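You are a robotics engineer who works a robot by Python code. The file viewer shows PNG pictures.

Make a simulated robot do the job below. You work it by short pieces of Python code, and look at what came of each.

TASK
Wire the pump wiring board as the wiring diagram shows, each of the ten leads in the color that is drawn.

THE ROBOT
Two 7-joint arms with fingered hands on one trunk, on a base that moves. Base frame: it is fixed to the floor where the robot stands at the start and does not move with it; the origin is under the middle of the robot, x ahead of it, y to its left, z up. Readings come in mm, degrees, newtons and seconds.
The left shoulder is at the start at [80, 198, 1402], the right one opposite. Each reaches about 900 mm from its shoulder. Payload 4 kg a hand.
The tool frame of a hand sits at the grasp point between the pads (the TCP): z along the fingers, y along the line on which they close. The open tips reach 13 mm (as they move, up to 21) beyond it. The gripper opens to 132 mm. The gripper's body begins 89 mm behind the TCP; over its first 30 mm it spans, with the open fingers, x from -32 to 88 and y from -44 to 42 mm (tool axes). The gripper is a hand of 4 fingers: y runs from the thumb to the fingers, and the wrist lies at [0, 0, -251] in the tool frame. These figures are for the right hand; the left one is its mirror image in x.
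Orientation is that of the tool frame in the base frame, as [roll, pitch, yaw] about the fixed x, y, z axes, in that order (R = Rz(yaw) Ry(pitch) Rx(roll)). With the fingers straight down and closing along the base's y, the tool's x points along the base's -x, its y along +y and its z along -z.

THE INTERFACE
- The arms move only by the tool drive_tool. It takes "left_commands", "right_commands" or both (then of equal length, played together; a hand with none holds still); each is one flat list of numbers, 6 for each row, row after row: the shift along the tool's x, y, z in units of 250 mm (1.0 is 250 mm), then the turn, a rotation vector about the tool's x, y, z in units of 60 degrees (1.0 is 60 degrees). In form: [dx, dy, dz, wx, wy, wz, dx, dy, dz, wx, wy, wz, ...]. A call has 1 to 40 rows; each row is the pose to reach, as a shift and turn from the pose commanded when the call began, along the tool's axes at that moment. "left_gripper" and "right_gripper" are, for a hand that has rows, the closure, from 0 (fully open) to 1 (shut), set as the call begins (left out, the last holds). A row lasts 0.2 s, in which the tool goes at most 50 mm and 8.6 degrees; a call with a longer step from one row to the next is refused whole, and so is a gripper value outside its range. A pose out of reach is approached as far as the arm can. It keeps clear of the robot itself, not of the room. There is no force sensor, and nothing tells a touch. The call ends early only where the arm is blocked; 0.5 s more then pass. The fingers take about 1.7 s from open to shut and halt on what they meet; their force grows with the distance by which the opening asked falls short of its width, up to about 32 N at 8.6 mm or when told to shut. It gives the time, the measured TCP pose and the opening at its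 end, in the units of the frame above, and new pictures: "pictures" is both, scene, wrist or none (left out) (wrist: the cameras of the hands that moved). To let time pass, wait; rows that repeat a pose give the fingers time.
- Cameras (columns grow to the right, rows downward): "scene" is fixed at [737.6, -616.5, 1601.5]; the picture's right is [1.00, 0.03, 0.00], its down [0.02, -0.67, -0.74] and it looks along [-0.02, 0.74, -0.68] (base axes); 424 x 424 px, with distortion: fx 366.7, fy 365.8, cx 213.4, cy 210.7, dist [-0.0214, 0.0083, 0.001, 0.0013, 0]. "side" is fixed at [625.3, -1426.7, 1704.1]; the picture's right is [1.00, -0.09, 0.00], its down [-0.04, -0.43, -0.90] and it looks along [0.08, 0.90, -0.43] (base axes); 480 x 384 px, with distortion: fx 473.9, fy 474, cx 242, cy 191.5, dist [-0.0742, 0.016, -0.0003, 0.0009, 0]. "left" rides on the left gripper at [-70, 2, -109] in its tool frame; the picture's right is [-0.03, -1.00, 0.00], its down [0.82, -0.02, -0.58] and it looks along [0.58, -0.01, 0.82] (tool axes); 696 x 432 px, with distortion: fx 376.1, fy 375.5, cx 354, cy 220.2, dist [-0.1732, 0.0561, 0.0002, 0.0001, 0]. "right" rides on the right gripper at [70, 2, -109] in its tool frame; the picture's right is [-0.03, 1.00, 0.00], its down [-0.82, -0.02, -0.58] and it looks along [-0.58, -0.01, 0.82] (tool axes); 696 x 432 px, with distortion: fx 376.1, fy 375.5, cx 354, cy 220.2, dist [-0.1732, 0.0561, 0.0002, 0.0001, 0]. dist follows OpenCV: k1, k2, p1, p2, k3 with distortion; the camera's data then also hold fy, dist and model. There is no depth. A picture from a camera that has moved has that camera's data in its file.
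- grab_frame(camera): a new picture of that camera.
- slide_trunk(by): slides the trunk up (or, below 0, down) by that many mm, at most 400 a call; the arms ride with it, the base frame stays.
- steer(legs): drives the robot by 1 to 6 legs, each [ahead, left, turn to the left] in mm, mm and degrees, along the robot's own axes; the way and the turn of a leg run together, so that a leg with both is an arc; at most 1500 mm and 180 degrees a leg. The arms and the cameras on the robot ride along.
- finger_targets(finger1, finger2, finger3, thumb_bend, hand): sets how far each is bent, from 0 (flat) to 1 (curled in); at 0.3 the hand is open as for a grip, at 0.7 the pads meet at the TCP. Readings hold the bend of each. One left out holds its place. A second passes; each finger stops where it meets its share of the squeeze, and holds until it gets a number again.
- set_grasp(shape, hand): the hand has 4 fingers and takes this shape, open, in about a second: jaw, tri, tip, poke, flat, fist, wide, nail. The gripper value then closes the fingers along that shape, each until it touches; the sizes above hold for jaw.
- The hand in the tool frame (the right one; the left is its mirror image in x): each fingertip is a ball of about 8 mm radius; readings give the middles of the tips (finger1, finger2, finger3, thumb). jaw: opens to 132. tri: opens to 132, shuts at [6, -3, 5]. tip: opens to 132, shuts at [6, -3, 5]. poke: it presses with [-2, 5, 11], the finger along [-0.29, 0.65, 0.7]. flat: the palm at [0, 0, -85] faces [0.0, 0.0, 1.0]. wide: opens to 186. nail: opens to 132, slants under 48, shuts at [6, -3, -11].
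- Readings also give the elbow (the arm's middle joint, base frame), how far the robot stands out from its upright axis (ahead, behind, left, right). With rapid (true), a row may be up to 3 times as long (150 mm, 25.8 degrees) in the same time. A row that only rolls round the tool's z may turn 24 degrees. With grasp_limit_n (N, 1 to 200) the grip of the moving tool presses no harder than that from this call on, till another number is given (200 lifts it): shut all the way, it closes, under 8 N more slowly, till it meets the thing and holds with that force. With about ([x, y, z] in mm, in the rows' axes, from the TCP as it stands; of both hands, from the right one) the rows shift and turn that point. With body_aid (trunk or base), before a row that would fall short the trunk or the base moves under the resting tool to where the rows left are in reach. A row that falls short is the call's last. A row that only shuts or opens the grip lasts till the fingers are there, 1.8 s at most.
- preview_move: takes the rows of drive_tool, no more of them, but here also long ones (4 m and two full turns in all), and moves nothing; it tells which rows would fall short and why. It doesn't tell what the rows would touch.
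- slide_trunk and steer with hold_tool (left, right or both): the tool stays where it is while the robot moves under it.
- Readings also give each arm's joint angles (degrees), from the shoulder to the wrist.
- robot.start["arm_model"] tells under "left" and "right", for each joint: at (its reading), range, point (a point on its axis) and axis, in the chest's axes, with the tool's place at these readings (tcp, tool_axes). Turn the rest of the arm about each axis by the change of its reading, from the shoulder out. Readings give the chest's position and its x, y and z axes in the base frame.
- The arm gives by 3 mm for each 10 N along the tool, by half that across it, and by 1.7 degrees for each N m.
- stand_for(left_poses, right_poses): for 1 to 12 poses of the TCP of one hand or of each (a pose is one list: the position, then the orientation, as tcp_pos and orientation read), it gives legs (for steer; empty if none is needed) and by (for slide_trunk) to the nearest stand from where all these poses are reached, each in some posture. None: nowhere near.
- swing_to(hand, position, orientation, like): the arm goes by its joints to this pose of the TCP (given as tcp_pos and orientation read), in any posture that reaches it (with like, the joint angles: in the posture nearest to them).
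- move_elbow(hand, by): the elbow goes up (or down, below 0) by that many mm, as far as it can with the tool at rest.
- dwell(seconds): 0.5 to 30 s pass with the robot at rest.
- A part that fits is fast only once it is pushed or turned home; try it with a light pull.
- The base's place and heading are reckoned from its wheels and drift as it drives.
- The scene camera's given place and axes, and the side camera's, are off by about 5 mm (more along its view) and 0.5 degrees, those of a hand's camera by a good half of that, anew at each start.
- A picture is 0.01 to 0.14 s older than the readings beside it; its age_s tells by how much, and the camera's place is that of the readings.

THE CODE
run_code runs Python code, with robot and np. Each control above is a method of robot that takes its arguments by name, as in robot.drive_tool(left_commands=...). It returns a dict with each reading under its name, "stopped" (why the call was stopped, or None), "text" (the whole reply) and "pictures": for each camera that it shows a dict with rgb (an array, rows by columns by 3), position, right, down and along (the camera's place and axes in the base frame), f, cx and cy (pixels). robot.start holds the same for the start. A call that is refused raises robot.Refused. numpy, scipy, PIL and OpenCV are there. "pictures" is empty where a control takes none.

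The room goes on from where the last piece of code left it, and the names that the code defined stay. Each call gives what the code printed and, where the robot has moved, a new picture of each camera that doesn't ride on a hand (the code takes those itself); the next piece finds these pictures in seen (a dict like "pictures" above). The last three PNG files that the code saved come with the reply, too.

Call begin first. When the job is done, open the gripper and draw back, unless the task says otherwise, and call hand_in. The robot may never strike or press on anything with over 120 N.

Request:
begin()

```text
The code runs in /workdir/runs/start0.
time: 0.0
left_tcp_pos: [329.1, 206.9, 986.3]
left_orientation: [-180.0, 0.0, 180.0]
left_finger_gap: 131.9
left_shape: jaw
left_bend: [0.3, 0.3, 0.3, 0.3]
left_fingertips: [[-17.8, 73.9, 5.0], [18.5, 74.0, 4.9], [18.1, -73.8, 5.3], [-17.8, -73.8, 4.7]]
left_joint angles: [2.2, -58.6, 78.9, 89.6, 124.8, 141.7, -147.4]
left_elbow: [29.7, 193.6, 1168.9]
right_tcp_pos: [380.4, -77.7, 1051.0]
right_orientation: [-180.0, 0.0, 179.9]
right_finger_gap: 131.7
right_shape: jaw
right_bend: [0.3, 0.3, 0.3, 0.3]
right_fingertips: [[18.1, 74.2, 4.5], [-17.5, 74.0, 4.9], [-18.3, -73.6, 5.7], [17.8, -73.9, 5.9]]
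right_joint angles: [-21.8, -42.1, 90.2, 69.9, 105.8, 163.9, 37.6]
right_elbow: [112.4, -184.0, 1190.7]
trunk travel left (down, up): [-811.0, 29.0]
robot x, y, heading: [-0.9, -0.2, 0.2]
stands out: [442.0, 275.0, 291.0, 312.0]
chest position: [1.1, 0.9, 1401.8]
chest axes: [[1.0, 0.0, -0.0008], [0.0, 1.0, -0.0002], [0.0008, 0.0002, 1.0]]
at 0 s; pictures: scene, side
```

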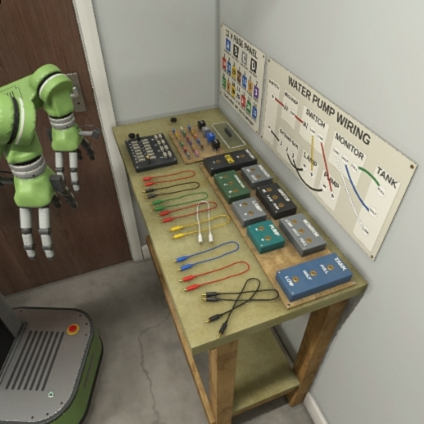

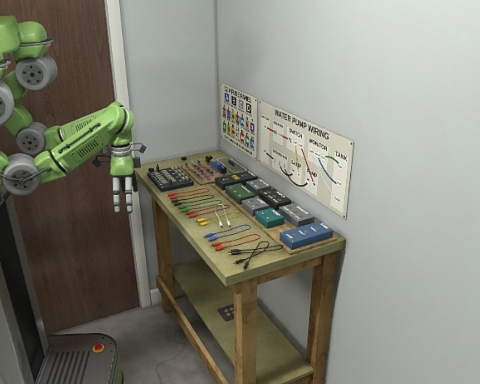

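```python
import numpy as np, cv2, json
from PIL import Image
print(robot.start.keys())
print(robot.start['arm_model'])
def save(p,name,s=1):
    im=Image.fromarray(p['rgb'] if isinstance(p,dict) else p)
    if s!=1: im=im.resize((int(im.width*s),int(im.height*s)),Image.LANCZOS)
    im.save(name)
for k,p in robot.start['pictures'].items():
    print(k,{a:b for a,b in p.items() if a!='rgb'})
save(robot.start['pictures']['scene'],'scene.png',3)
r=robot.grab_frame(camera='right'); print(r.keys()); p=r['pictures']['right']; print({a:b for a,b in p.items() if a!='rgb'})
save(p,'r.png')
r=robot.grab_frame(camera='left'); save(r['pictures']['left'],'l.png')
```

```text
dict_keys(['stopped', 'text', 'time', 'left_tcp_pos', 'left_orientation', 'left_finger_gap', 'left_shape', 'left_bend', 'left_fingertips', 'left_joint angles', 'left_elbow', 'right_tcp_pos', 'right_orientation', 'right_finger_gap', 'right_shape', 'right_bend', 'right_fingertips', 'right_joint angles', 'right_elbow', 'trunk travel left (down, up)', 'robot x, y, heading', 'stands out', 'chest position', 'chest axes', 'pictures', 'arm_model'])
{'left': {'at': [2.23, -58.64, 78.86, 89.56, 124.79, 141.68, -147.44], 'range': [[-107.0, 107.0], [-66.0, 124.0], [-26.0, 95.0], [2.0, 147.0], [-164.0, 164.0], [-164.0, 164.0], [-172.0, 172.0]], 'point': [[78.8, 197.2, 100.3], [78.8, 197.2, 0.2], [-64.4, 191.7, -87.3], [27.5, 195.3, -232.3], [131.5, 199.3, -233.1], [326.6, 206.9, -162.8], [326.6, 206.9, -232.8]], 'axis': [[-0.0008, -0.0002, 1.0], [0.0389, -0.9992, -0.0002], [0.0389, -0.9992, -0.0002], [0.0389, -0.9992, -0.0002], [-0.94, -0.0366, -0.3391], [-0.7304, 0.4659, 0.4994], [-0.0011, -0.0001, 1.0]], 'slides': [False, False, False, False, False, False, False], 'tcp': [326.8, 207.0, -414.1], 'tool_axes': [[-1.0, 0.0, -0.0011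], [0.0, 1.0, 0.0001], [0.0011, 0.0001, -1.0]]}, 'right': {'at': [-21.76, -42.1, 90.22, 69.93, 105.82, 163.86, 37.58], 'range': [[-107.0, 107.0], [-66.0, 124.0], [-26.0, 95.0], [2.0, 147.0], [-164.0, 164.0], [-164.0, 164.0], [-172.0, 172.0]], 'point': [[78.8, -197.8, 100.2], [78.8, -197.8, 0.2], [-25.6, -239.5, -124.5], [112.9, -184.2, -209.7], [208.7, -146.0, -195.5], [378.7, -78.2, -97.8], [378.7, -78.1, -167.8]], 'axis': [[0.0008, 0.0002, -1.0], [0.3707, -0.9287, 0.0001], [0.3707, -0.9287, 0.0001], [0.3707, -0.9287, 0.0001], [0.8193, 0.3271, 0.4709], [0.6867, 0.5283, -0.4994], [0.0009, 0.0002, -1.0]], 'slides': [False, False, False, False, False, False, False], 'tcp': [378.9, -78.1, -349.2], 'tool_axes': [[-1.0, -0.0001, -0.0009], [0.0, 1.0, 0.0002], [0.0009, 0.0002, -1.0]]}}
scene {'position': array([ 737.6, -616.5, 1601.5]), 'right': array([0.9996, 0.03  , 0.    ]), 'down': array([ 0.0202, -0.6749, -0.7376]), 'along': array([-0.0221,  0.7373, -0.6752]), 'f': 366.7, 'cx': 213.4, 'cy': 210.7, 'fy': 365.8, 'dist': array([-0.0214,  0.0083,  0.001 ,  0.0013,  0.    ]), 'model': 'radial', 'age_s': 0.037}
right {'position': array([ 310.7,  -77. , 1161.6]), 'right': array([ 2.520e-02,  9.997e-01, -8.000e-04]), 'down': array([ 0.8163, -0.0201,  0.5772]), 'along': array([ 0.577 , -0.0152, -0.8166]), 'f': 376.1, 'cx': 354.0, 'cy': 220.2, 'fy': 375.5, 'dist': array([-1.732e-01,  5.610e-02,  2.000e-04,  1.000e-04,  0.000e+00]), 'model': 'radial', 'age_s': 0.029}
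left {'position': array([ 396.7,  208.3, 1094.7]), 'right': array([ 2.550e-02, -9.997e-01, -2.000e-04]), 'down': array([-0.8154, -0.021 ,  0.5785]), 'along': array([-0.5784, -0.0146, -0.8157]), 'f': 376.1, 'cx': 354.0, 'cy': 220.2, 'fy': 375.5, 'dist': array([-1.732e-01,  5.610e-02,  2.000e-04,  1.000e-04,  0.000e+00]), 'model': 'radial', 'age_s': 0.053}
side {'position': array([  625.3, -1426.7,  1704.1]), 'right': array([ 0.9963, -0.0856,  0.    ]), 'down': array([-0.0369, -0.4294, -0.9024]), 'along': array([ 0.0772,  0.8991, -0.431 ]), 'f': 473.9, 'cx': 242.0, 'cy': 191.5, 'fy': 474.0, 'dist': array([-0.0742,  0.016 , -0.0003,  0.0009,  0.    ]), 'model': 'radial', 'age_s': 0.033}
dict_keys(['stopped', 'text', 'taken', 'pictures'])
{'position': array([ 310.7,  -77. , 1161.6]), 'right': array([ 2.520e-02,  9.997e-01, -8.000e-04]), 'down': array([ 0.8163, -0.0201,  0.5772]), 'along': array([ 0.577 , -0.0152, -0.8166]), 'f': 376.1, 'cx': 354.0, 'cy': 220.2, 'fy': 375.5, 'dist': array([-1.732e-01,  5.610e-02,  2.000e-04,  1.000e-04,  0.000e+00]), 'model': 'radial', 'age_s': 0.029}
at 0 s; pictures: scene.png, r.png, l.png
```

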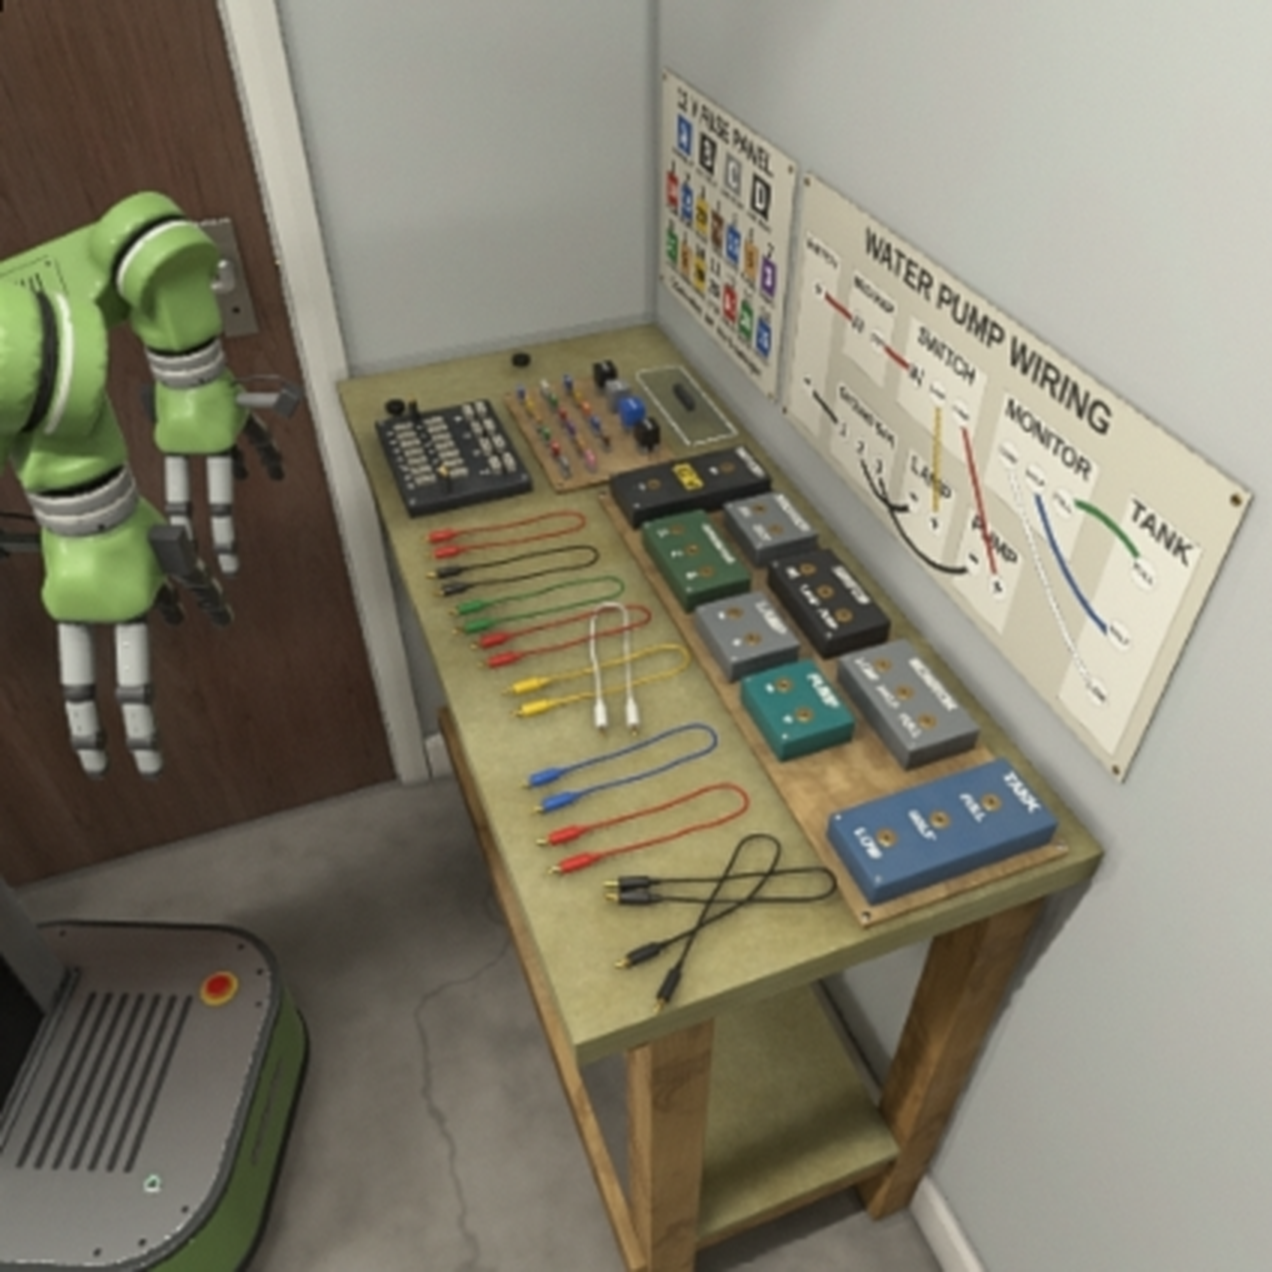

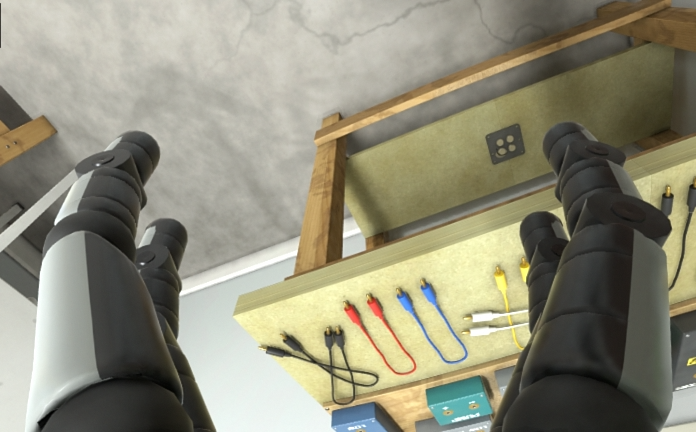

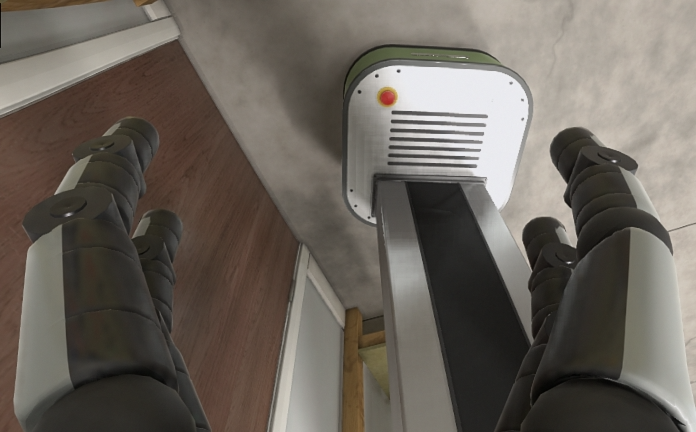

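```python
from scipy.spatial.transform import Rotation as Rot
import time
np.set_printoptions(precision=1,suppress=True,linewidth=160)
def Kof(p): return np.array([[p['f'],0,p['cx']],[0,p['fy'],p['cy']],[0,0,1.]])
def Rc(p):
    R=np.array([p['right'],p['down'],p['along']]).T
    u,s,vt=np.linalg.svd(R); return u@vt
def ray(p,uv):
    n=cv2.undistortPointsIter(np.array([[uv]],float),Kof(p),np.array(p['dist'],float),None,None,(3,50,1e-9))[0,0]
    d=Rc(p)@np.array([n[0],n[1],1]); return np.array(p['position'],float),d/np.linalg.norm(d)
def onz(p,uv,z):
    o,d=ray(p,uv); return o+d*(z-o[2])/d[2]
def proj(p,X):
    X=np.atleast_2d(np.array(X,float)); c=(X-p['position'])@Rc(p)
    return cv2.projectPoints(c,np.zeros(3),np.zeros(3),Kof(p),np.array(p['dist'],float))[0][:,0]
def tri(obs):
    A=np.zeros((3,3));b=np.zeros(3);rs=[]
    for p,uv in obs:
        o,d=ray(p,uv);M=np.eye(3)-np.outer(d,d);A+=M;b+=M@o;rs.append((o,M))
    X=np.linalg.solve(A,b); return X,np.array([np.linalg.norm(M@(X-o)) for o,M in rs])
S0=robot.start['pictures']
sc,sd,rr=S0['scene'],S0['side'],S0['right']
print(tri([(sc,(577/3-.33,1043/3-.33)),(sd,(226,279)),(rr,(234,317))]))
print(tri([(sc,(1103/3-.33,850/3-.33)),(sd,(346,237))]))
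print(tri([(sc,(338/3-.33,383/3-.33)),(sd,(134,169))]))
print(tri([(sc,(655/3-.33,323/3-.33)),(sd,(219,152))]))
save(sd['rgb'][70:310,110:370],'side.png',4)
save(sc['rgb'][40:280,250:424],'diag.png',5)
```

```text
(array([ 679.4, -239.7,  847.6]), array([5.3, 5.5, 2.7]))
(array([1102.1,  -59.6,  859.6]), array([0.9, 0.9]))
(array([275.4, 743.4, 814.7]), array([8.6, 8.6]))
(array([ 709.7, 1045.8,  767.3]), array([0.4, 0.4]))
at 0 s; pictures: side.png, diag.png
```

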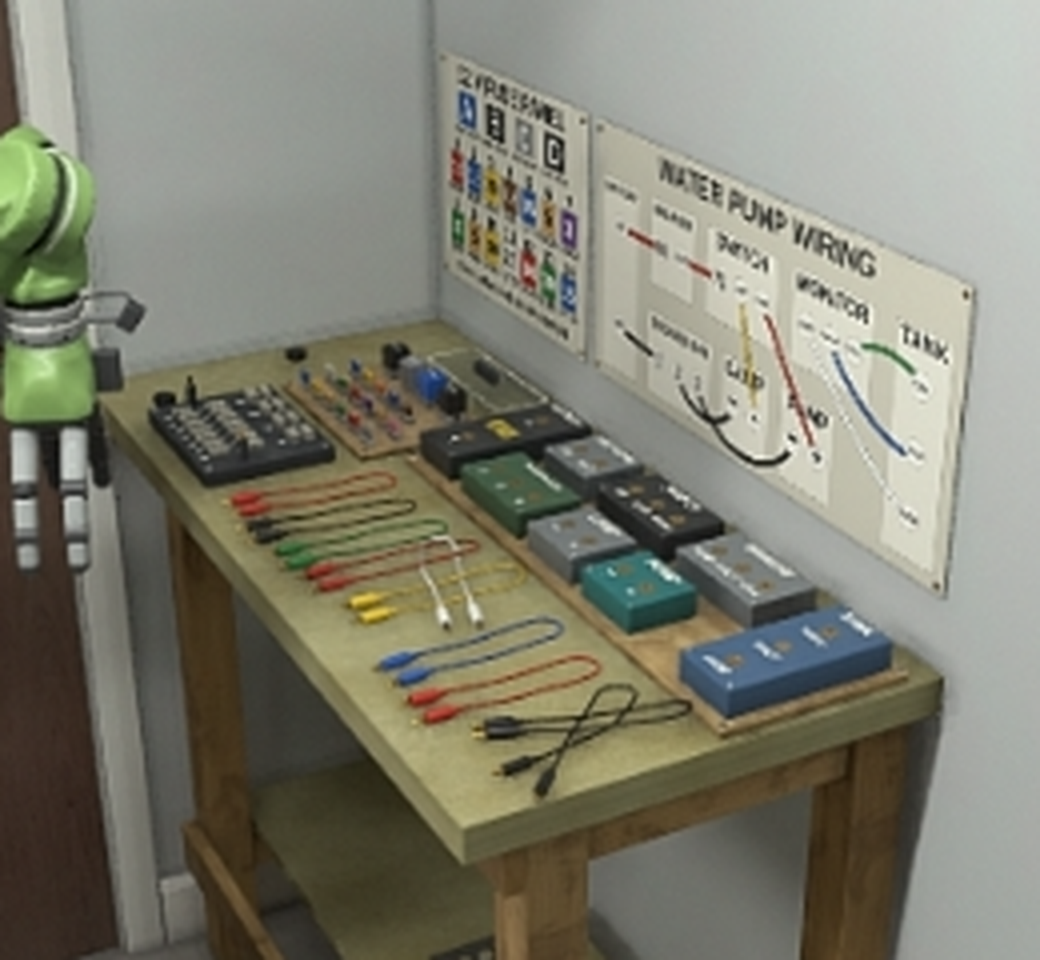

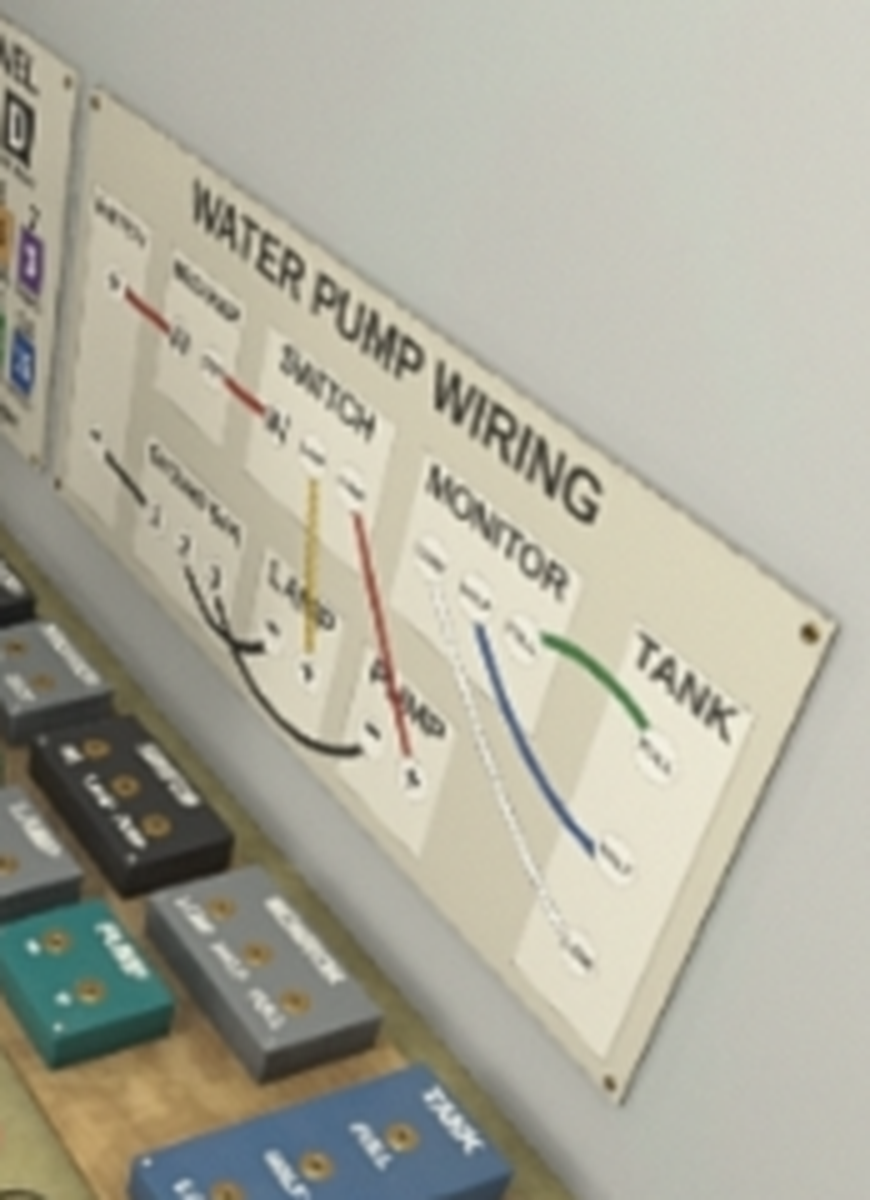

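```python
for nm,uv in dict(fr=(577,1043),br=(1103,850),fl=(338,383),bl=(655,323),board_fr=(862,925),board_br=(1072,850),board_fl=(597,493),red1=(440,540),blk=(668,990),blue=(545,778),white=(600,712)).items():
    print(nm,onz(sc,(uv[0]/3-.33,uv[1]/3-.33),850))
print(robot.start['text'])
print([m for m in dir(robot) if not m.startswith('_')])
```

```text
fr [ 679.8 -235.   850. ]
br [1105.8  -52.6  850. ]
fl [287.3 694.7 850. ]
bl [712.8 880.6 850. ]
board_fr [ 896.2 -130.5  850. ]
board_br [1079.9  -53.3  850. ]
board_fl [653.6 447.2 850. ]
red1 [483.7 351.7 850. ]
blk [ 744.8 -191.   850. ]
blue [633.6  11.4 850. ]
white [677.6  93.1 850. ]
time: 0.0
left_tcp_pos: [329.1, 206.9, 986.3]
left_orientation: [-180.0, 0.0, 180.0]
left_finger_gap: 131.9
left_shape: jaw
left_bend: [0.3, 0.3, 0.3, 0.3]
left_fingertips: [[-17.8, 73.9, 5.0], [18.5, 74.0, 4.9], [18.1, -73.8, 5.3], [-17.8, -73.8, 4.7]]
left_joint angles: [2.2, -58.6, 78.9, 89.6, 124.8, 141.7, -147.4]
left_elbow: [29.7, 193.6, 1168.9]
right_tcp_pos: [380.4, -77.7, 1051.0]
right_orientation: [-180.0, 0.0, 179.9]
right_finger_gap: 131.7
right_shape: jaw
right_bend: [0.3, 0.3, 0.3, 0.3]
right_fingertips: [[18.1, 74.2, 4.5], [-17.5, 74.0, 4.9], [-18.3, -73.6, 5.7], [17.8, -73.9, 5.9]]
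right_joint angles: [-21.8, -42.1, 90.2, 69.9, 105.8, 163.9, 37.6]
right_elbow: [112.4, -184.0, 1190.7]
trunk travel left (down, up): [-811.0, 29.0]
robot x, y, heading: [-0.9, -0.2, 0.2]
stands out: [442.0, 275.0, 291.0, 312.0]
chest position: [1.1, 0.9, 1401.8]
chest axes: [[1.0, 0.0, -0.0008], [0.0, 1.0, -0.0002], [0.0008, 0.0002, 1.0]]
['Refused', 'start']
at 0 s; pictures: none, as the robot has not moved
```

```python
ST=dict(robot.start)
def upd(r):
    for k,v in r.items():
        if k not in('pictures','text'): ST[k]=v
    if r.get('stopped'): print('STOPPED:',r['stopped'])
    return r
def cam(h): return robot.grab_frame(camera=h)['pictures'][h]
def grip(h,g,lim=None,n=1):
    kw={h+'_commands':[0]*6*n,h+'_gripper':float(g)}
    if lim is not None: kw['grasp_limit_n']=lim
    return upd(robot.drive_tool(**kw))
ims=[]
for shp in ['tip','tri','nail']:
    upd(robot.set_grasp(shape=shp,hand='right'))
    row=[]
    for g in [0,0.5,0.7,0.8,0.9,1.0]:
        r=grip('right',g)
        print(shp,g,r['right_finger_gap'],r['right_bend'],r['right_fingertips'])
        if g in(0.7,0.9): row.append(cam('right')['rgb'])
    ims.append(np.hstack(row))
save(np.vstack(ims),'shapes.png')
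print(r['text'])
```

```text
tip 0 131.7 [0.3, 0.3, 0.3, 0.3] [[18.1, 74.2, 4.5], [-17.5, 74.0, 4.9], [-18.3, -73.6, 5.7], [17.8, -73.9, 5.9]]
tip 0.5 66.4 [0.5, 0.5, 0.5, 0.5] [[17.8, 41.6, 4.8], [-18.9, 41.2, 5.2], [-17.8, -41.3, 4.5], [17.4, -41.1, 4.9]]
tip 0.7 40.4 [0.58, 0.58, 0.58, 0.58] [[18.6, 27.7, 4.6], [-18.1, 27.2, 5.4], [-18.1, -27.0, 5.3], [18.0, -27.8, 5.2]]
tip 0.8 26.0 [0.62, 0.62, 0.62, 0.62] [[17.8, 21.2, 4.9], [-17.9, 21.4, 5.4], [-17.8, -21.3, 5.7], [18.1, -20.0, 5.2]]
tip 0.9 13.8 [0.69, 0.69, 0.69, 0.66] [[18.8, 10.1, 4.7], [-17.8, 9.7, 3.9], [-18.1, -9.7, 3.9], [18.2, -13.4, 4.0]]
tip 1.0 0.0 [0.71, 0.71, 0.71, 0.7] [[17.9, 3.9, 5.0], [-18.5, 5.2, 5.1], [-17.7, -4.7, 5.4], [18.3, -4.3, 4.7]]
tri 0 131.9 [0.3, 0.3, 0.3, 0.3] [[17.8, 73.5, 6.1], [-16.9, 74.1, 6.3], [-17.3, -74.4, 5.3], [17.5, -75.1, 4.4]]
tri 0.5 65.0 [0.5, 0.51, 0.51, 0.5] [[18.3, 40.5, 5.4], [-18.5, 39.5, 5.0], [-18.4, -39.8, 5.5], [17.9, -40.9, 4.3]]
tri 0.7 38.3 [0.58, 0.58, 0.58, 0.58] [[17.8, 26.2, 5.0], [-17.7, 27.5, 5.0], [-18.5, -27.0, 4.8], [17.9, -27.2, 5.2]]
tri 0.8 24.2 [0.64, 0.64, 0.64, 0.62] [[17.9, 18.4, 4.3], [-17.9, 18.6, 4.6], [-18.9, -18.2, 5.1], [18.1, -20.0, 4.5]]
tri 0.9 13.7 [0.68, 0.69, 0.69, 0.66] [[18.8, 11.1, 3.8], [-17.9, 11.4, 4.2], [-18.0, -10.9, 4.0], [17.8, -13.0, 4.4]]
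tri 1.0 0.0 [0.71, 0.71, 0.71, 0.71] [[18.4, 5.8, 4.8], [-17.9, 5.4, 5.3], [-17.7, -4.7, 4.5], [18.2, -4.5, 3.9]]
nail 0 131.1 [0.3, 0.3, 0.3, 0.3] [[17.9, 73.6, 5.1], [-17.8, 73.4, 4.9], [-17.6, -73.3, 5.3], [18.0, -73.0, 5.4]]
nail 0.5 65.7 [0.57, 0.57, 0.57, 0.49] [[18.4, 32.1, 1.3], [-18.4, 31.1, 0.0], [-17.5, -31.4, 0.3], [18.6, -35.3, 1.8]]
nail 0.7 37.2 [0.63, 0.63, 0.63, 0.47] [[16.8, 27.0, -11.0], [-18.6, 27.3, -11.2], [-18.3, -26.8, -10.9], [17.6, -27.9, -9.9]]
nail 0.8 23.8 [0.68, 0.68, 0.68, 0.51] [[19.1, 20.1, -10.9], [-17.5, 20.2, -11.2], [-18.4, -21.5, -10.7], [18.0, -21.4, -11.6]]
nail 0.9 10.5 [0.73, 0.73, 0.73, 0.56] [[17.9, 12.6, -11.4], [-18.2, 13.0, -12.1], [-18.0, -12.9, -11.5], [17.2, -13.4, -11.1]]
nail 1.0 0.0 [0.76, 0.76, 0.76, 0.87] [[17.9, 4.9, -11.7], [-18.5, 4.9, -12.4], [-17.7, -4.7, -11.8], [18.3, -5.3, -12.3]]
time: 24.4
left_tcp_pos: [328.9, 207.0, 985.9]
left_orientation: [-180.0, -0.1, 180.0]
left_finger_gap: 131.9
left_shape: jaw
left_bend: [0.3, 0.3, 0.3, 0.3]
left_fingertips: [[-17.8, 73.9, 5.0], [18.5, 74.0, 4.9], [18.1, -73.8, 5.3], [-17.8, -73.8, 4.7]]
left_joint angles: [2.3, -58.6, 78.8, 89.5, 124.8, 141.6, -147.5]
left_elbow: [27.5, 195.6, 1168.6]
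right_tcp_pos: [379.8, -78.7, 1054.0]
right_orientation: [-180.0, -0.1, 179.9]
right_finger_gap: 0.0
right_shape: nail
right_bend: [0.76, 0.76, 0.76, 0.87]
right_fingertips: [[17.9, 4.9, -11.7], [-18.5, 4.9, -12.4], [-17.7, -4.7, -11.8], [18.3, -5.3, -12.3]]
right_joint angles: [-21.8, -42.5, 90.5, 70.0, 105.7, 164.0, 37.5]
right_elbow: [111.4, -184.5, 1192.5]
right joints allow a turn about the tool's z of: [130.0, -210.0]
trunk travel left (down, up): [-811.0, 29.0]
robot x, y, heading: [-0.9, -0.2, 0.2]
stands out: [441.0, 275.0, 291.0, 312.0]
chest position: [1.0, 0.9, 1401.8]
chest axes: [[1.0, 0.0, -0.0008], [0.0, 1.0, -0.0002], [0.0008, 0.0002, 1.0]]
at 24 s; pictures: scene, side, shapes.png
```

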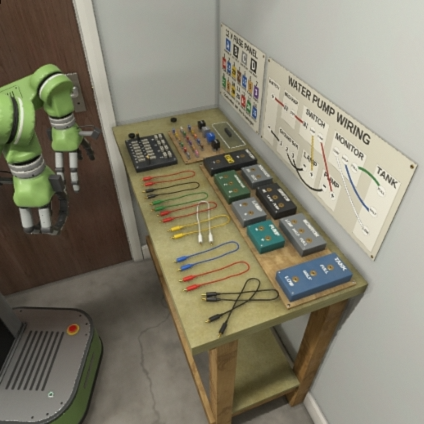

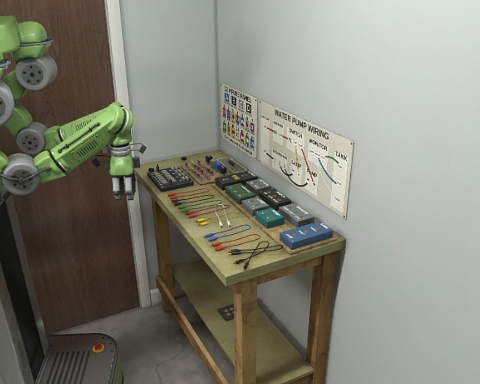

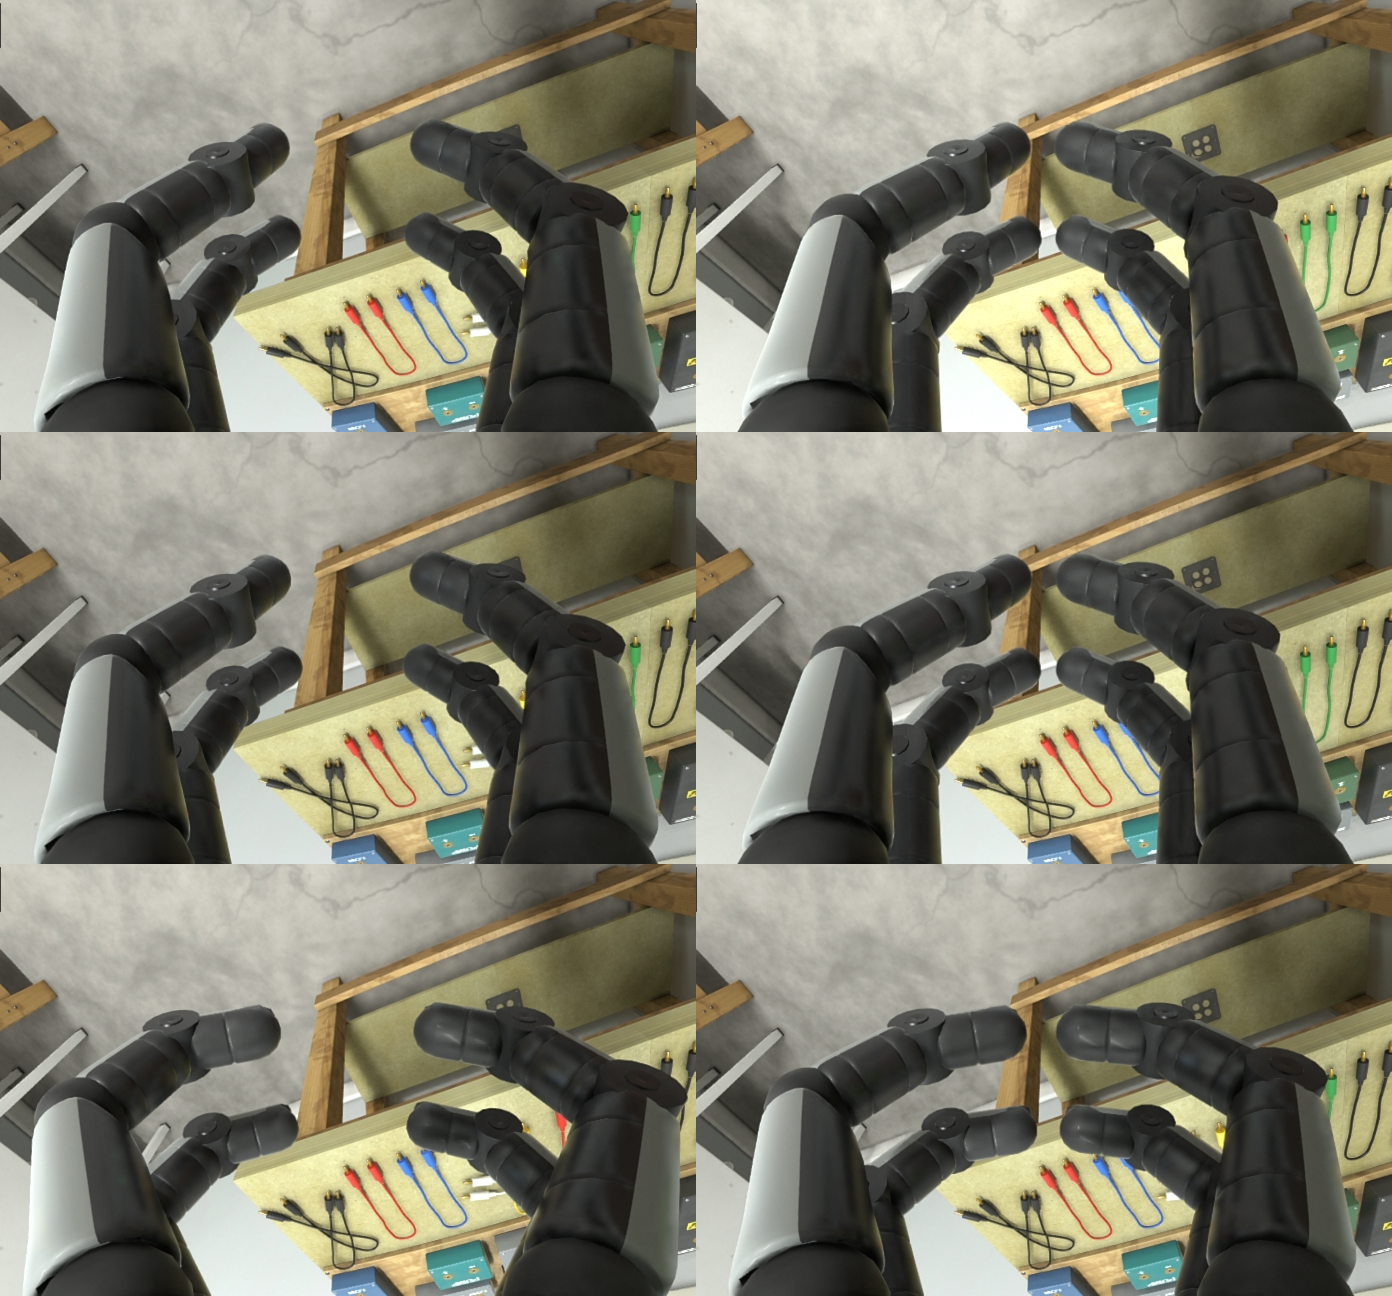

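```python
upd(robot.set_grasp(shape='jaw',hand='right'))
row=[]
for g in [0.5,0.7,0.8,0.9,1.0]:
    r=grip('right',g)
    print(g,r['right_finger_gap'],r['right_bend'],r['right_fingertips'])
    if g in(0.7,0.9): row.append(cam('right')['rgb'])
save(np.hstack(row),'shapes.png')
r=grip('right',0.85)
s=cam('side'); save(s['rgb'][90:230,60:200],'s.png',5)
```

```text
0.5 65.5 [0.5, 0.5, 0.5, 0.5] [[17.9, 41.0, 4.7], [-18.3, 40.4, 6.9], [-18.5, -41.2, 4.6], [18.2, -41.3, 5.3]]
0.7 38.1 [0.58, 0.58, 0.58, 0.58] [[18.1, 28.3, 5.6], [-17.9, 26.8, 5.0], [-17.9, -26.8, 4.6], [18.6, -26.5, 4.6]]
0.8 26.0 [0.63, 0.63, 0.63, 0.62] [[17.3, 20.4, 4.1], [-17.8, 19.3, 4.5], [-18.3, -19.8, 5.0], [18.6, -21.1, 5.0]]
0.9 10.2 [0.69, 0.68, 0.69, 0.67] [[17.7, 10.9, 4.3], [-18.7, 10.9, 5.4], [-17.7, -11.1, 5.3], [18.4, -12.7, 5.4]]
1.0 0.0 [0.71, 0.71, 0.71, 0.7] [[17.2, 6.7, 3.7], [-17.3, 5.3, 3.9], [-17.5, -4.8, 4.9], [17.9, -3.7, 5.6]]
at 33 s; pictures: scene, side, shapes.png, s.png
```

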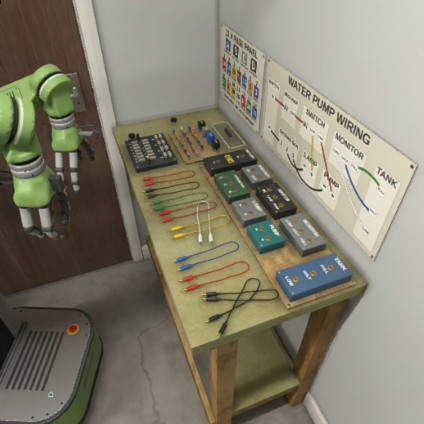

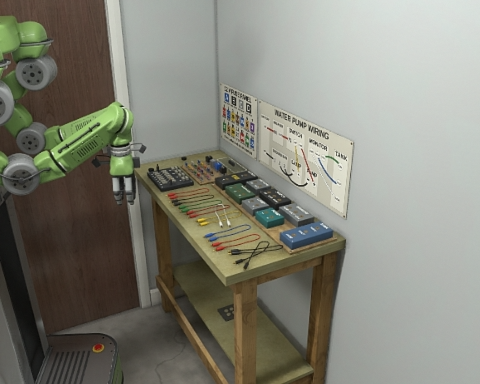

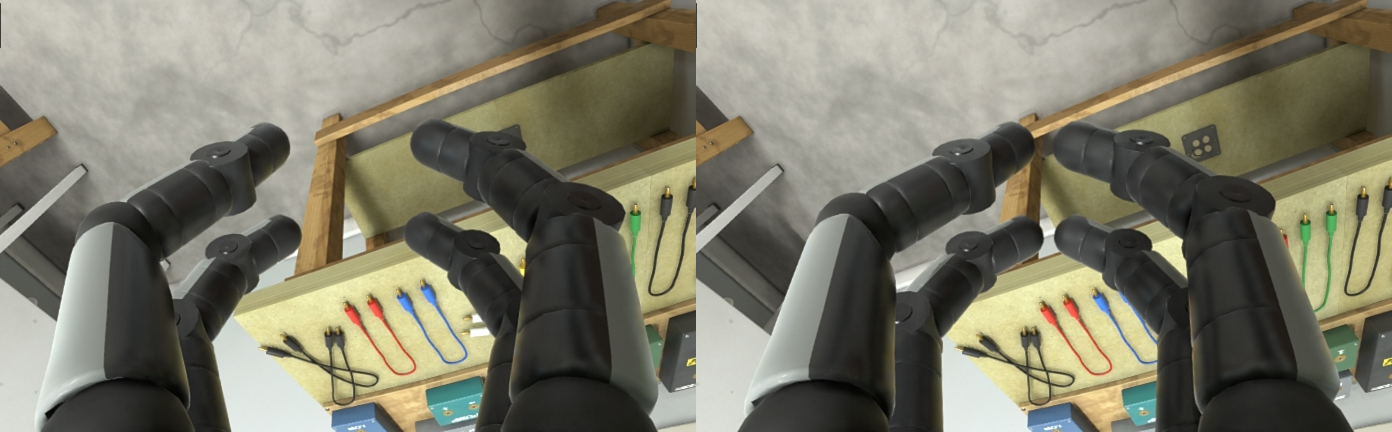

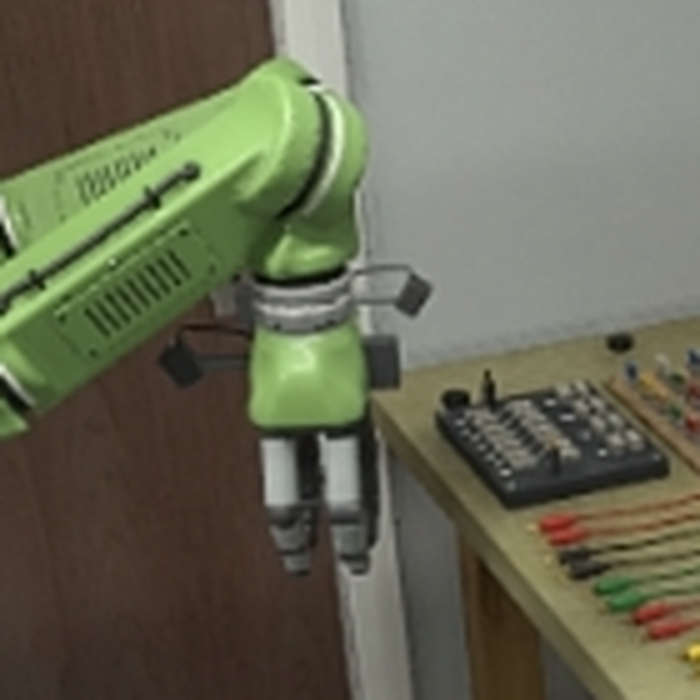

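```python
def Rz(a): return Rot.from_euler('z',a,degrees=True).as_matrix()
def Ry(a): return Rot.from_euler('y',a,degrees=True).as_matrix()
def Rx(a): return Rot.from_euler('x',a,degrees=True).as_matrix()
def eul(R): return Rot.from_matrix(R).as_euler('xyz',degrees=True)
def pose(h): return np.array(ST[h+'_tcp_pos'],float),Rot.from_euler('xyz',ST[h+'_orientation'],degrees=True).as_matrix()
BO=np.array([680.,-235,850]); BR=Rz(23.0)
def b2w(p): return BO+np.array(p,float)@BR.T
def w2b(p): return (np.array(p,float)-BO)@BR
def bpose(h):
    p,R=pose(h); return w2b(p),BR.T@R
AM=robot.start['arm_model']
def fk(h,q,full=False):
    m=AM[h]; R=np.eye(3); t=np.zeros(3); pts=[];axs=[]
    for i in range(7):
        a=np.array(m['axis'][i]);a/=np.linalg.norm(a);p=np.array(m['point'][i])
        pts.append(R@p+t);axs.append(R@a)
        Ri=Rot.from_rotvec(a*np.radians(q[i]-m['at'][i])).as_matrix()
        t=t+R@(p-Ri@p);R=R@Ri
    C=np.array(ST['chest axes']).T;c=np.array(ST['chest position'])
    P=C@(R@np.array(m['tcp'])+t)+c;RR=C@R@np.array(m['tool_axes']).T
    if full: return P,RR,np.array(pts)@C.T+c,np.array(axs)@C.T
    return P,RR
for h in('left','right'): print(fk(h,ST[h+'_joint angles'])[0],pose(h)[0])
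def rows_to(p0,R0,wps,step=40,astep=7.5):
    rows=[];pp,Rp=p0,R0
    for p1,R1 in wps:
        rv=Rot.from_matrix(Rp.T@R1).as_rotvec()
        n=max(1,int(np.ceil(max(np.linalg.norm(p1-pp)/step,np.degrees(np.linalg.norm(rv))/astep))))
        for k in range(1,n+1):
            rows.append((pp+(p1-pp)*k/n,Rp@Rot.from_rotvec(rv*k/n).as_matrix()))
        pp,Rp=p1,R1
    return rows
def enc(p0,R0,rows):
    out=[]
    for p,R in rows:
        out+=list(R0.T@(p-p0)/250)+list(np.degrees(Rot.from_matrix(R0.T@R).as_rotvec())/60)
    return [float(x) for x in out]
CMD={}
def sync(h): CMD[h]=pose(h)
def gow(h,wps,step=40,astep=7.5,g=None,lim=None,rel=False,**kw):
    if not rel or h not in CMD: sync(h)
    p0,R0=CMD[h]; rows=rows_to(p0,R0,wps,step,astep)
    while rows:
        ch,rows=rows[:40],rows[40:]
        k={h+'_commands':enc(*CMD[h],ch)}
        if g is not None: k[h+'_gripper']=float(g)
        if lim is not None: k['grasp_limit_n']=lim
        r=upd(robot.drive_tool(**k,**kw)); CMD[h]=ch[-1]
        p,R=pose(h); e=np.linalg.norm(p-CMD[h][0]); ea=np.degrees(Rot.from_matrix(R.T@CMD[h][1]).magnitude())
        if r['stopped'] or e>6 or ea>3:
            print('OFF by',round(e,1),round(ea,1),r['text'][:300]); sync(h); return False
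    return True
def go(h,p,R=None,**kw):
    if R is None: R=BR.T@(CMD[h][1] if kw.get('rel') else pose(h)[1])
    return gow(h,[(b2w(p),BR@R)],**kw)
p,R=pose('left'); gow('left',[(p+[0,0,70],R)])
r=upd(robot.steer(legs=[[0,0,22.8],[194,-152,0]]))
print(r['text'])
```

```text
[327.4 208.3 986.8] [328.9 207.  985.9]
[ 378.3  -77.5 1052.5] [ 379.8  -78.7 1054. ]
time: 37.0
left_tcp_pos: [456.6, 247.4, 1055.3]
left_orientation: [180.0, -0.2, -157.7]
left_finger_gap: 131.9
left_shape: jaw
left_bend: [0.3, 0.3, 0.3, 0.3]
left_fingertips: [[-17.8, 73.9, 5.0], [18.5, 74.0, 4.9], [18.1, -73.8, 5.3], [-17.8, -73.8, 4.7]]
left_joint angles: [2.3, -66.5, 94.7, 87.8, 112.4, 156.7, -159.9]
left_elbow: [189.3, 127.5, 1205.7]
right_tcp_pos: [614.4, 3.6, 1051.8]
right_orientation: [179.9, -0.1, -157.6]
right_finger_gap: 20.3
right_shape: jaw
right_bend: [0.64, 0.64, 0.64, 0.64]
right_fingertips: [[17.9, 18.1, 4.6], [-17.4, 17.7, 4.9], [-18.4, -17.2, 5.1], [18.0, -17.0, 5.3]]
right_joint angles: [-21.8, -42.2, 89.9, 70.3, 105.9, 163.8, 37.7]
right_elbow: [406.2, -192.6, 1193.7]
trunk travel left (down, up): [-813.0, 27.0]
robot x, y, heading: [232.1, -70.6, 22.5]
stands out: [443.0, 275.0, 290.0, 313.0]
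chest position: [234.7, -67.6, 1402.5]
chest axes: [[0.9252, 0.3794, -0.0022], [-0.3794, 0.9252, 0.0009], [0.0024, 0.0, 1.0]]
at 37 s; pictures: scene, side
```

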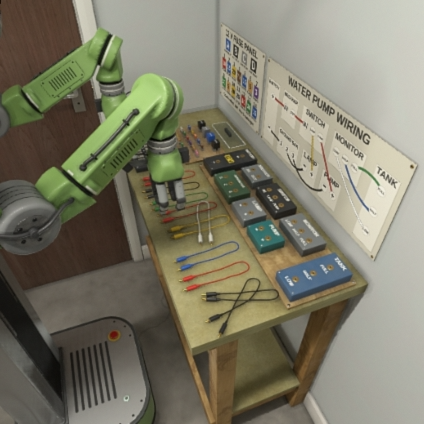

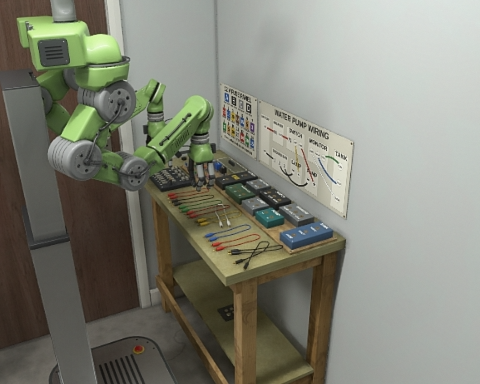

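```python
RD=np.diag([-1.,1,-1])
def RT(t,yaw=0): return Rz(yaw)@Ry(-t)@RD
def flip(p): return p['rgb'][::-1,::-1].copy()
upd(robot.set_grasp(shape='wide',hand='right'))
print(bpose('right')[0])
go('right',[200,280,230],RT(45))
pD=cam('right'); save(flip(pD),'d.png',2)
print(ST['right_joint angles'])
go('right',[200,280,200],RT(0))
pB=cam('right'); save(flip(pB),'b.png',2)
print(ST['right_joint angles'])
```

```text
[ 30.8 246.  202. ]
[-28.0, -18.3, 47.7, 96.1, 129.3, 101.8, 80.6]
[-18.1, 8.9, 61.0, 44.1, 116.8, 151.5, 44.4]
at 42 s; pictures: scene, side, d.png, b.png
```

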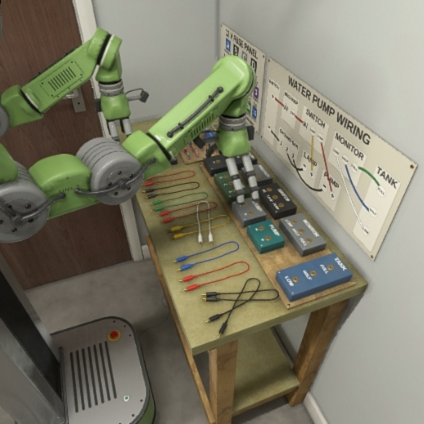

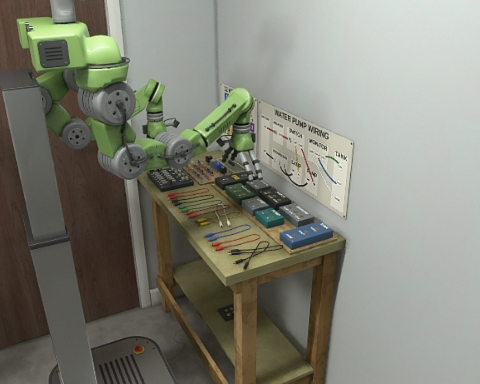

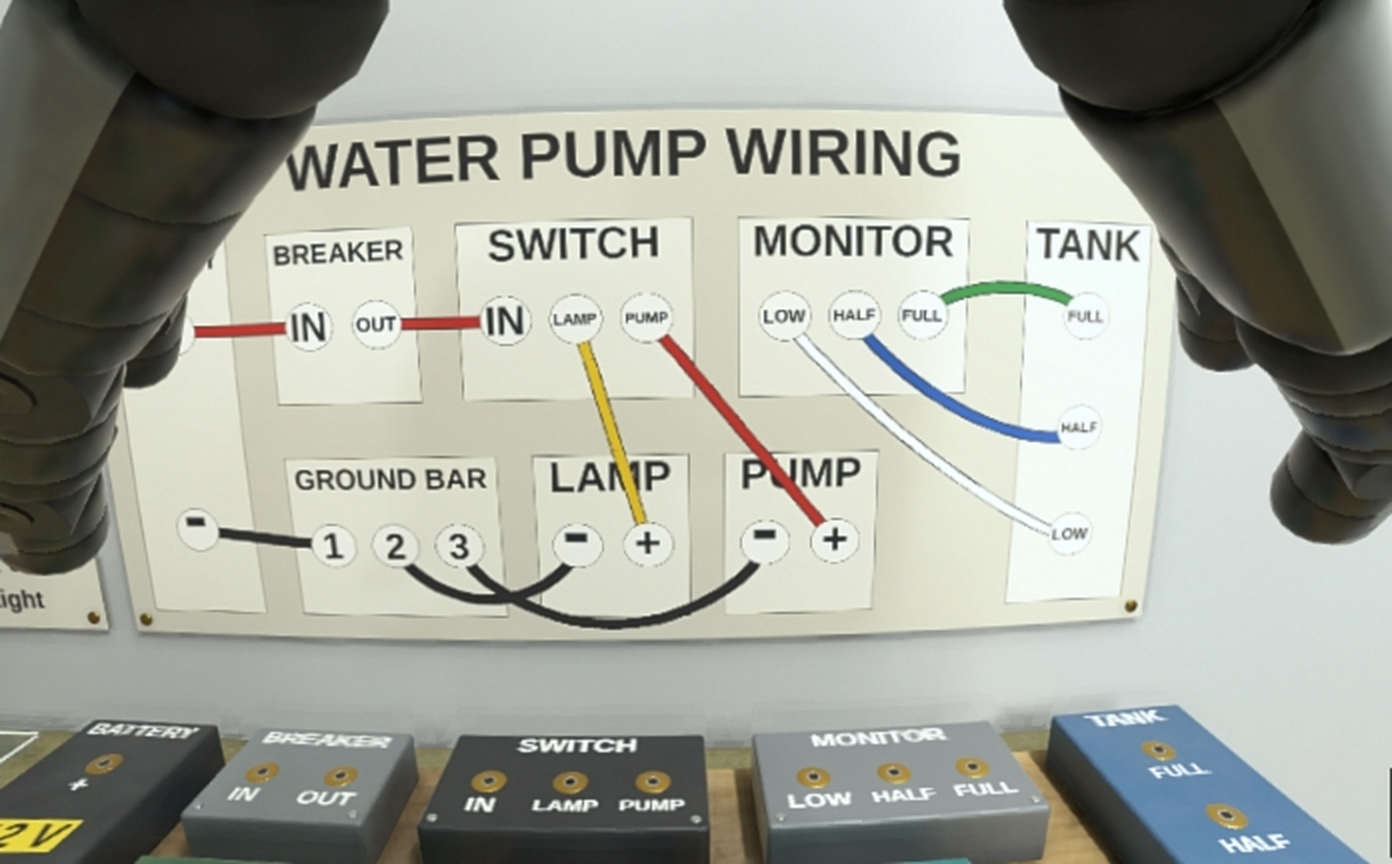

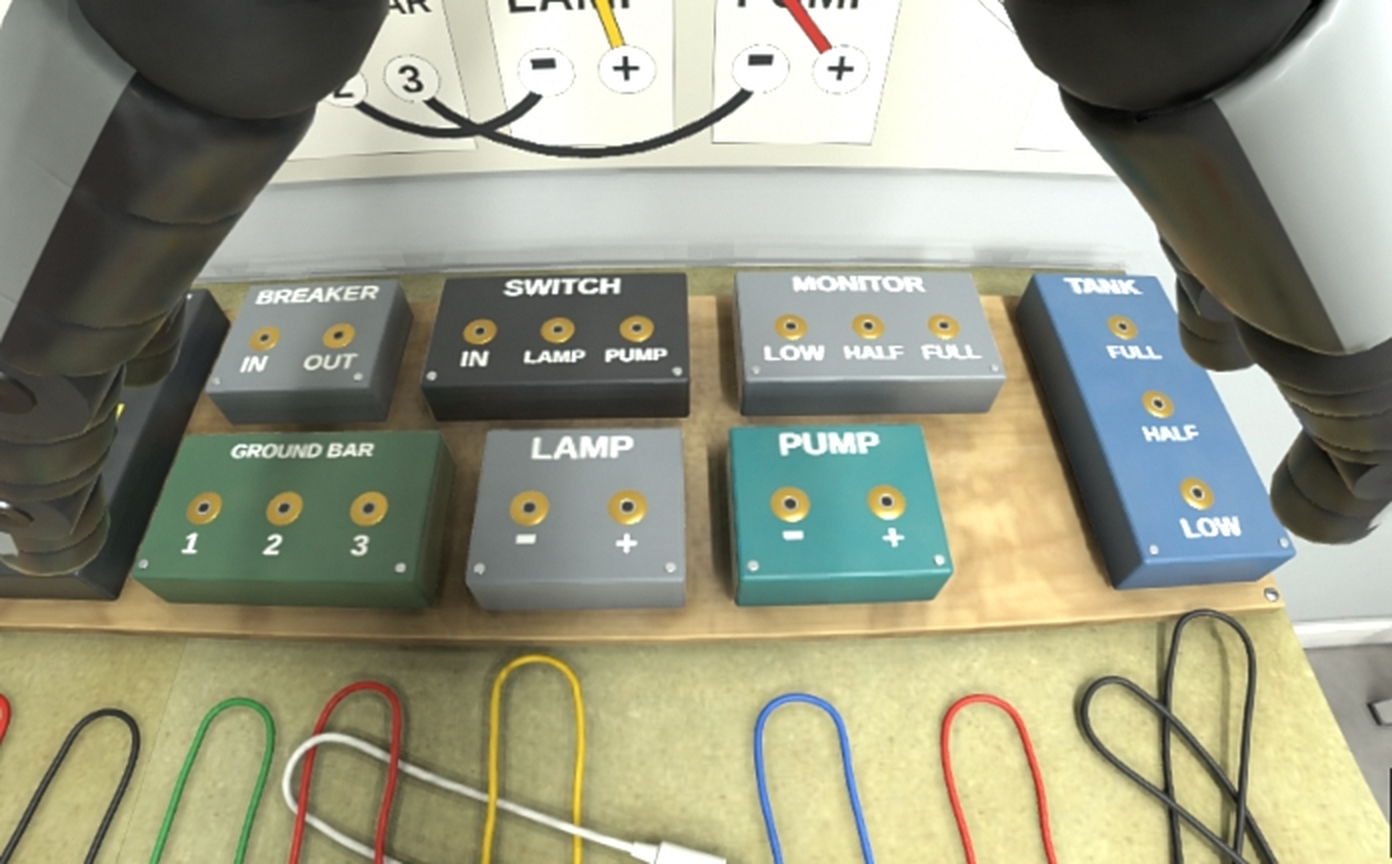

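```python
SV=[]
def shot(h='right',store=None):
    p=cam(h); p['tp'],p['tR']=pose(h); p['h']=h; p['q']=np.array(ST[h+'_joint angles'])
    if store is not None: store.append(p)
    return p
for pos,t,yaw in [([250,120,130],0,0),([250,300,130],0,0),([250,440,130],0,10),([80,440,110],-15,10),([80,280,110],-15,0),([80,120,110],-15,0)]:
    ok=go('right',pos,RT(t,yaw)); print(ok,ST['right_joint angles'],bpose('right')[0],ST['chest position'])
    shot('right',SV)
    if not ok: break
save(np.vstack([np.hstack([flip(SV[2]),flip(SV[1]),flip(SV[0])]),np.hstack([flip(s) for s in SV[3:6]])]),'sv.png')
```

```text
True [0.7, 17.8, 41.9, 45.4, 131.8, 132.2, 40.3] [251.6 119.  129.4] [234.4, -66.2, 1400.4]
True [-19.0, 26.5, 33.4, 42.8, 133.8, 128.5, 61.9] [249.6 303.2 129.4] [233.2, -64.9, 1403.1]
True [-31.3, 50.2, 13.0, 29.9, 142.7, 113.7, 73.5] [249.6 438.4 129.8] [231.9, -64.6, 1402.9]
True [-38.4, 17.6, 41.4, 40.9, 127.5, 147.7, 60.0] [ 80.6 440.2 111.3] [231.5, -65.9, 1402.4]
True [-20.5, -7.7, 62.7, 44.0, 123.3, 150.0, 49.2] [ 80.4 278.3 110.6] [232.2, -68.3, 1425.4]
True [1.2, -17.6, 72.2, 43.3, 119.3, 148.2, 27.3] [ 81.3 116.9 109.7] [232.2, -67.3, 1425.6]
at 53 s; pictures: scene, side
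```

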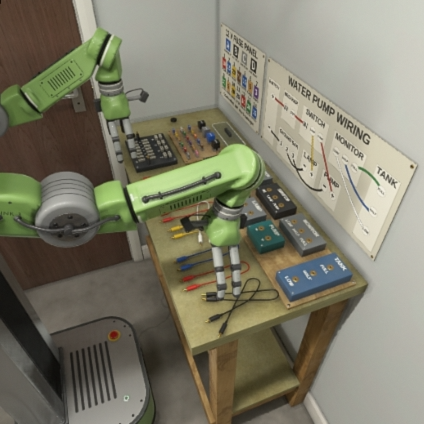

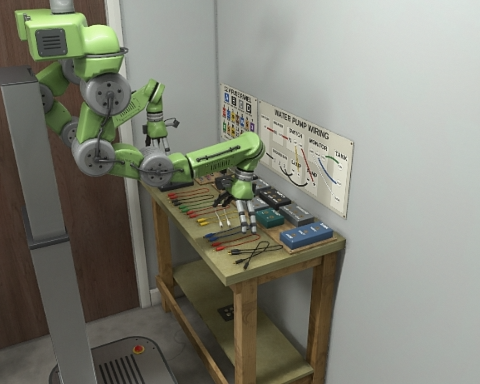

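```python
save(np.vstack([flip(SV[2]),flip(SV[1]),flip(SV[0])]),'sv1.png')
save(np.vstack([flip(s) for s in SV[3:6]]),'sv2.png')
```

```text
at 53 s; pictures: sv1.png, sv2.png
```

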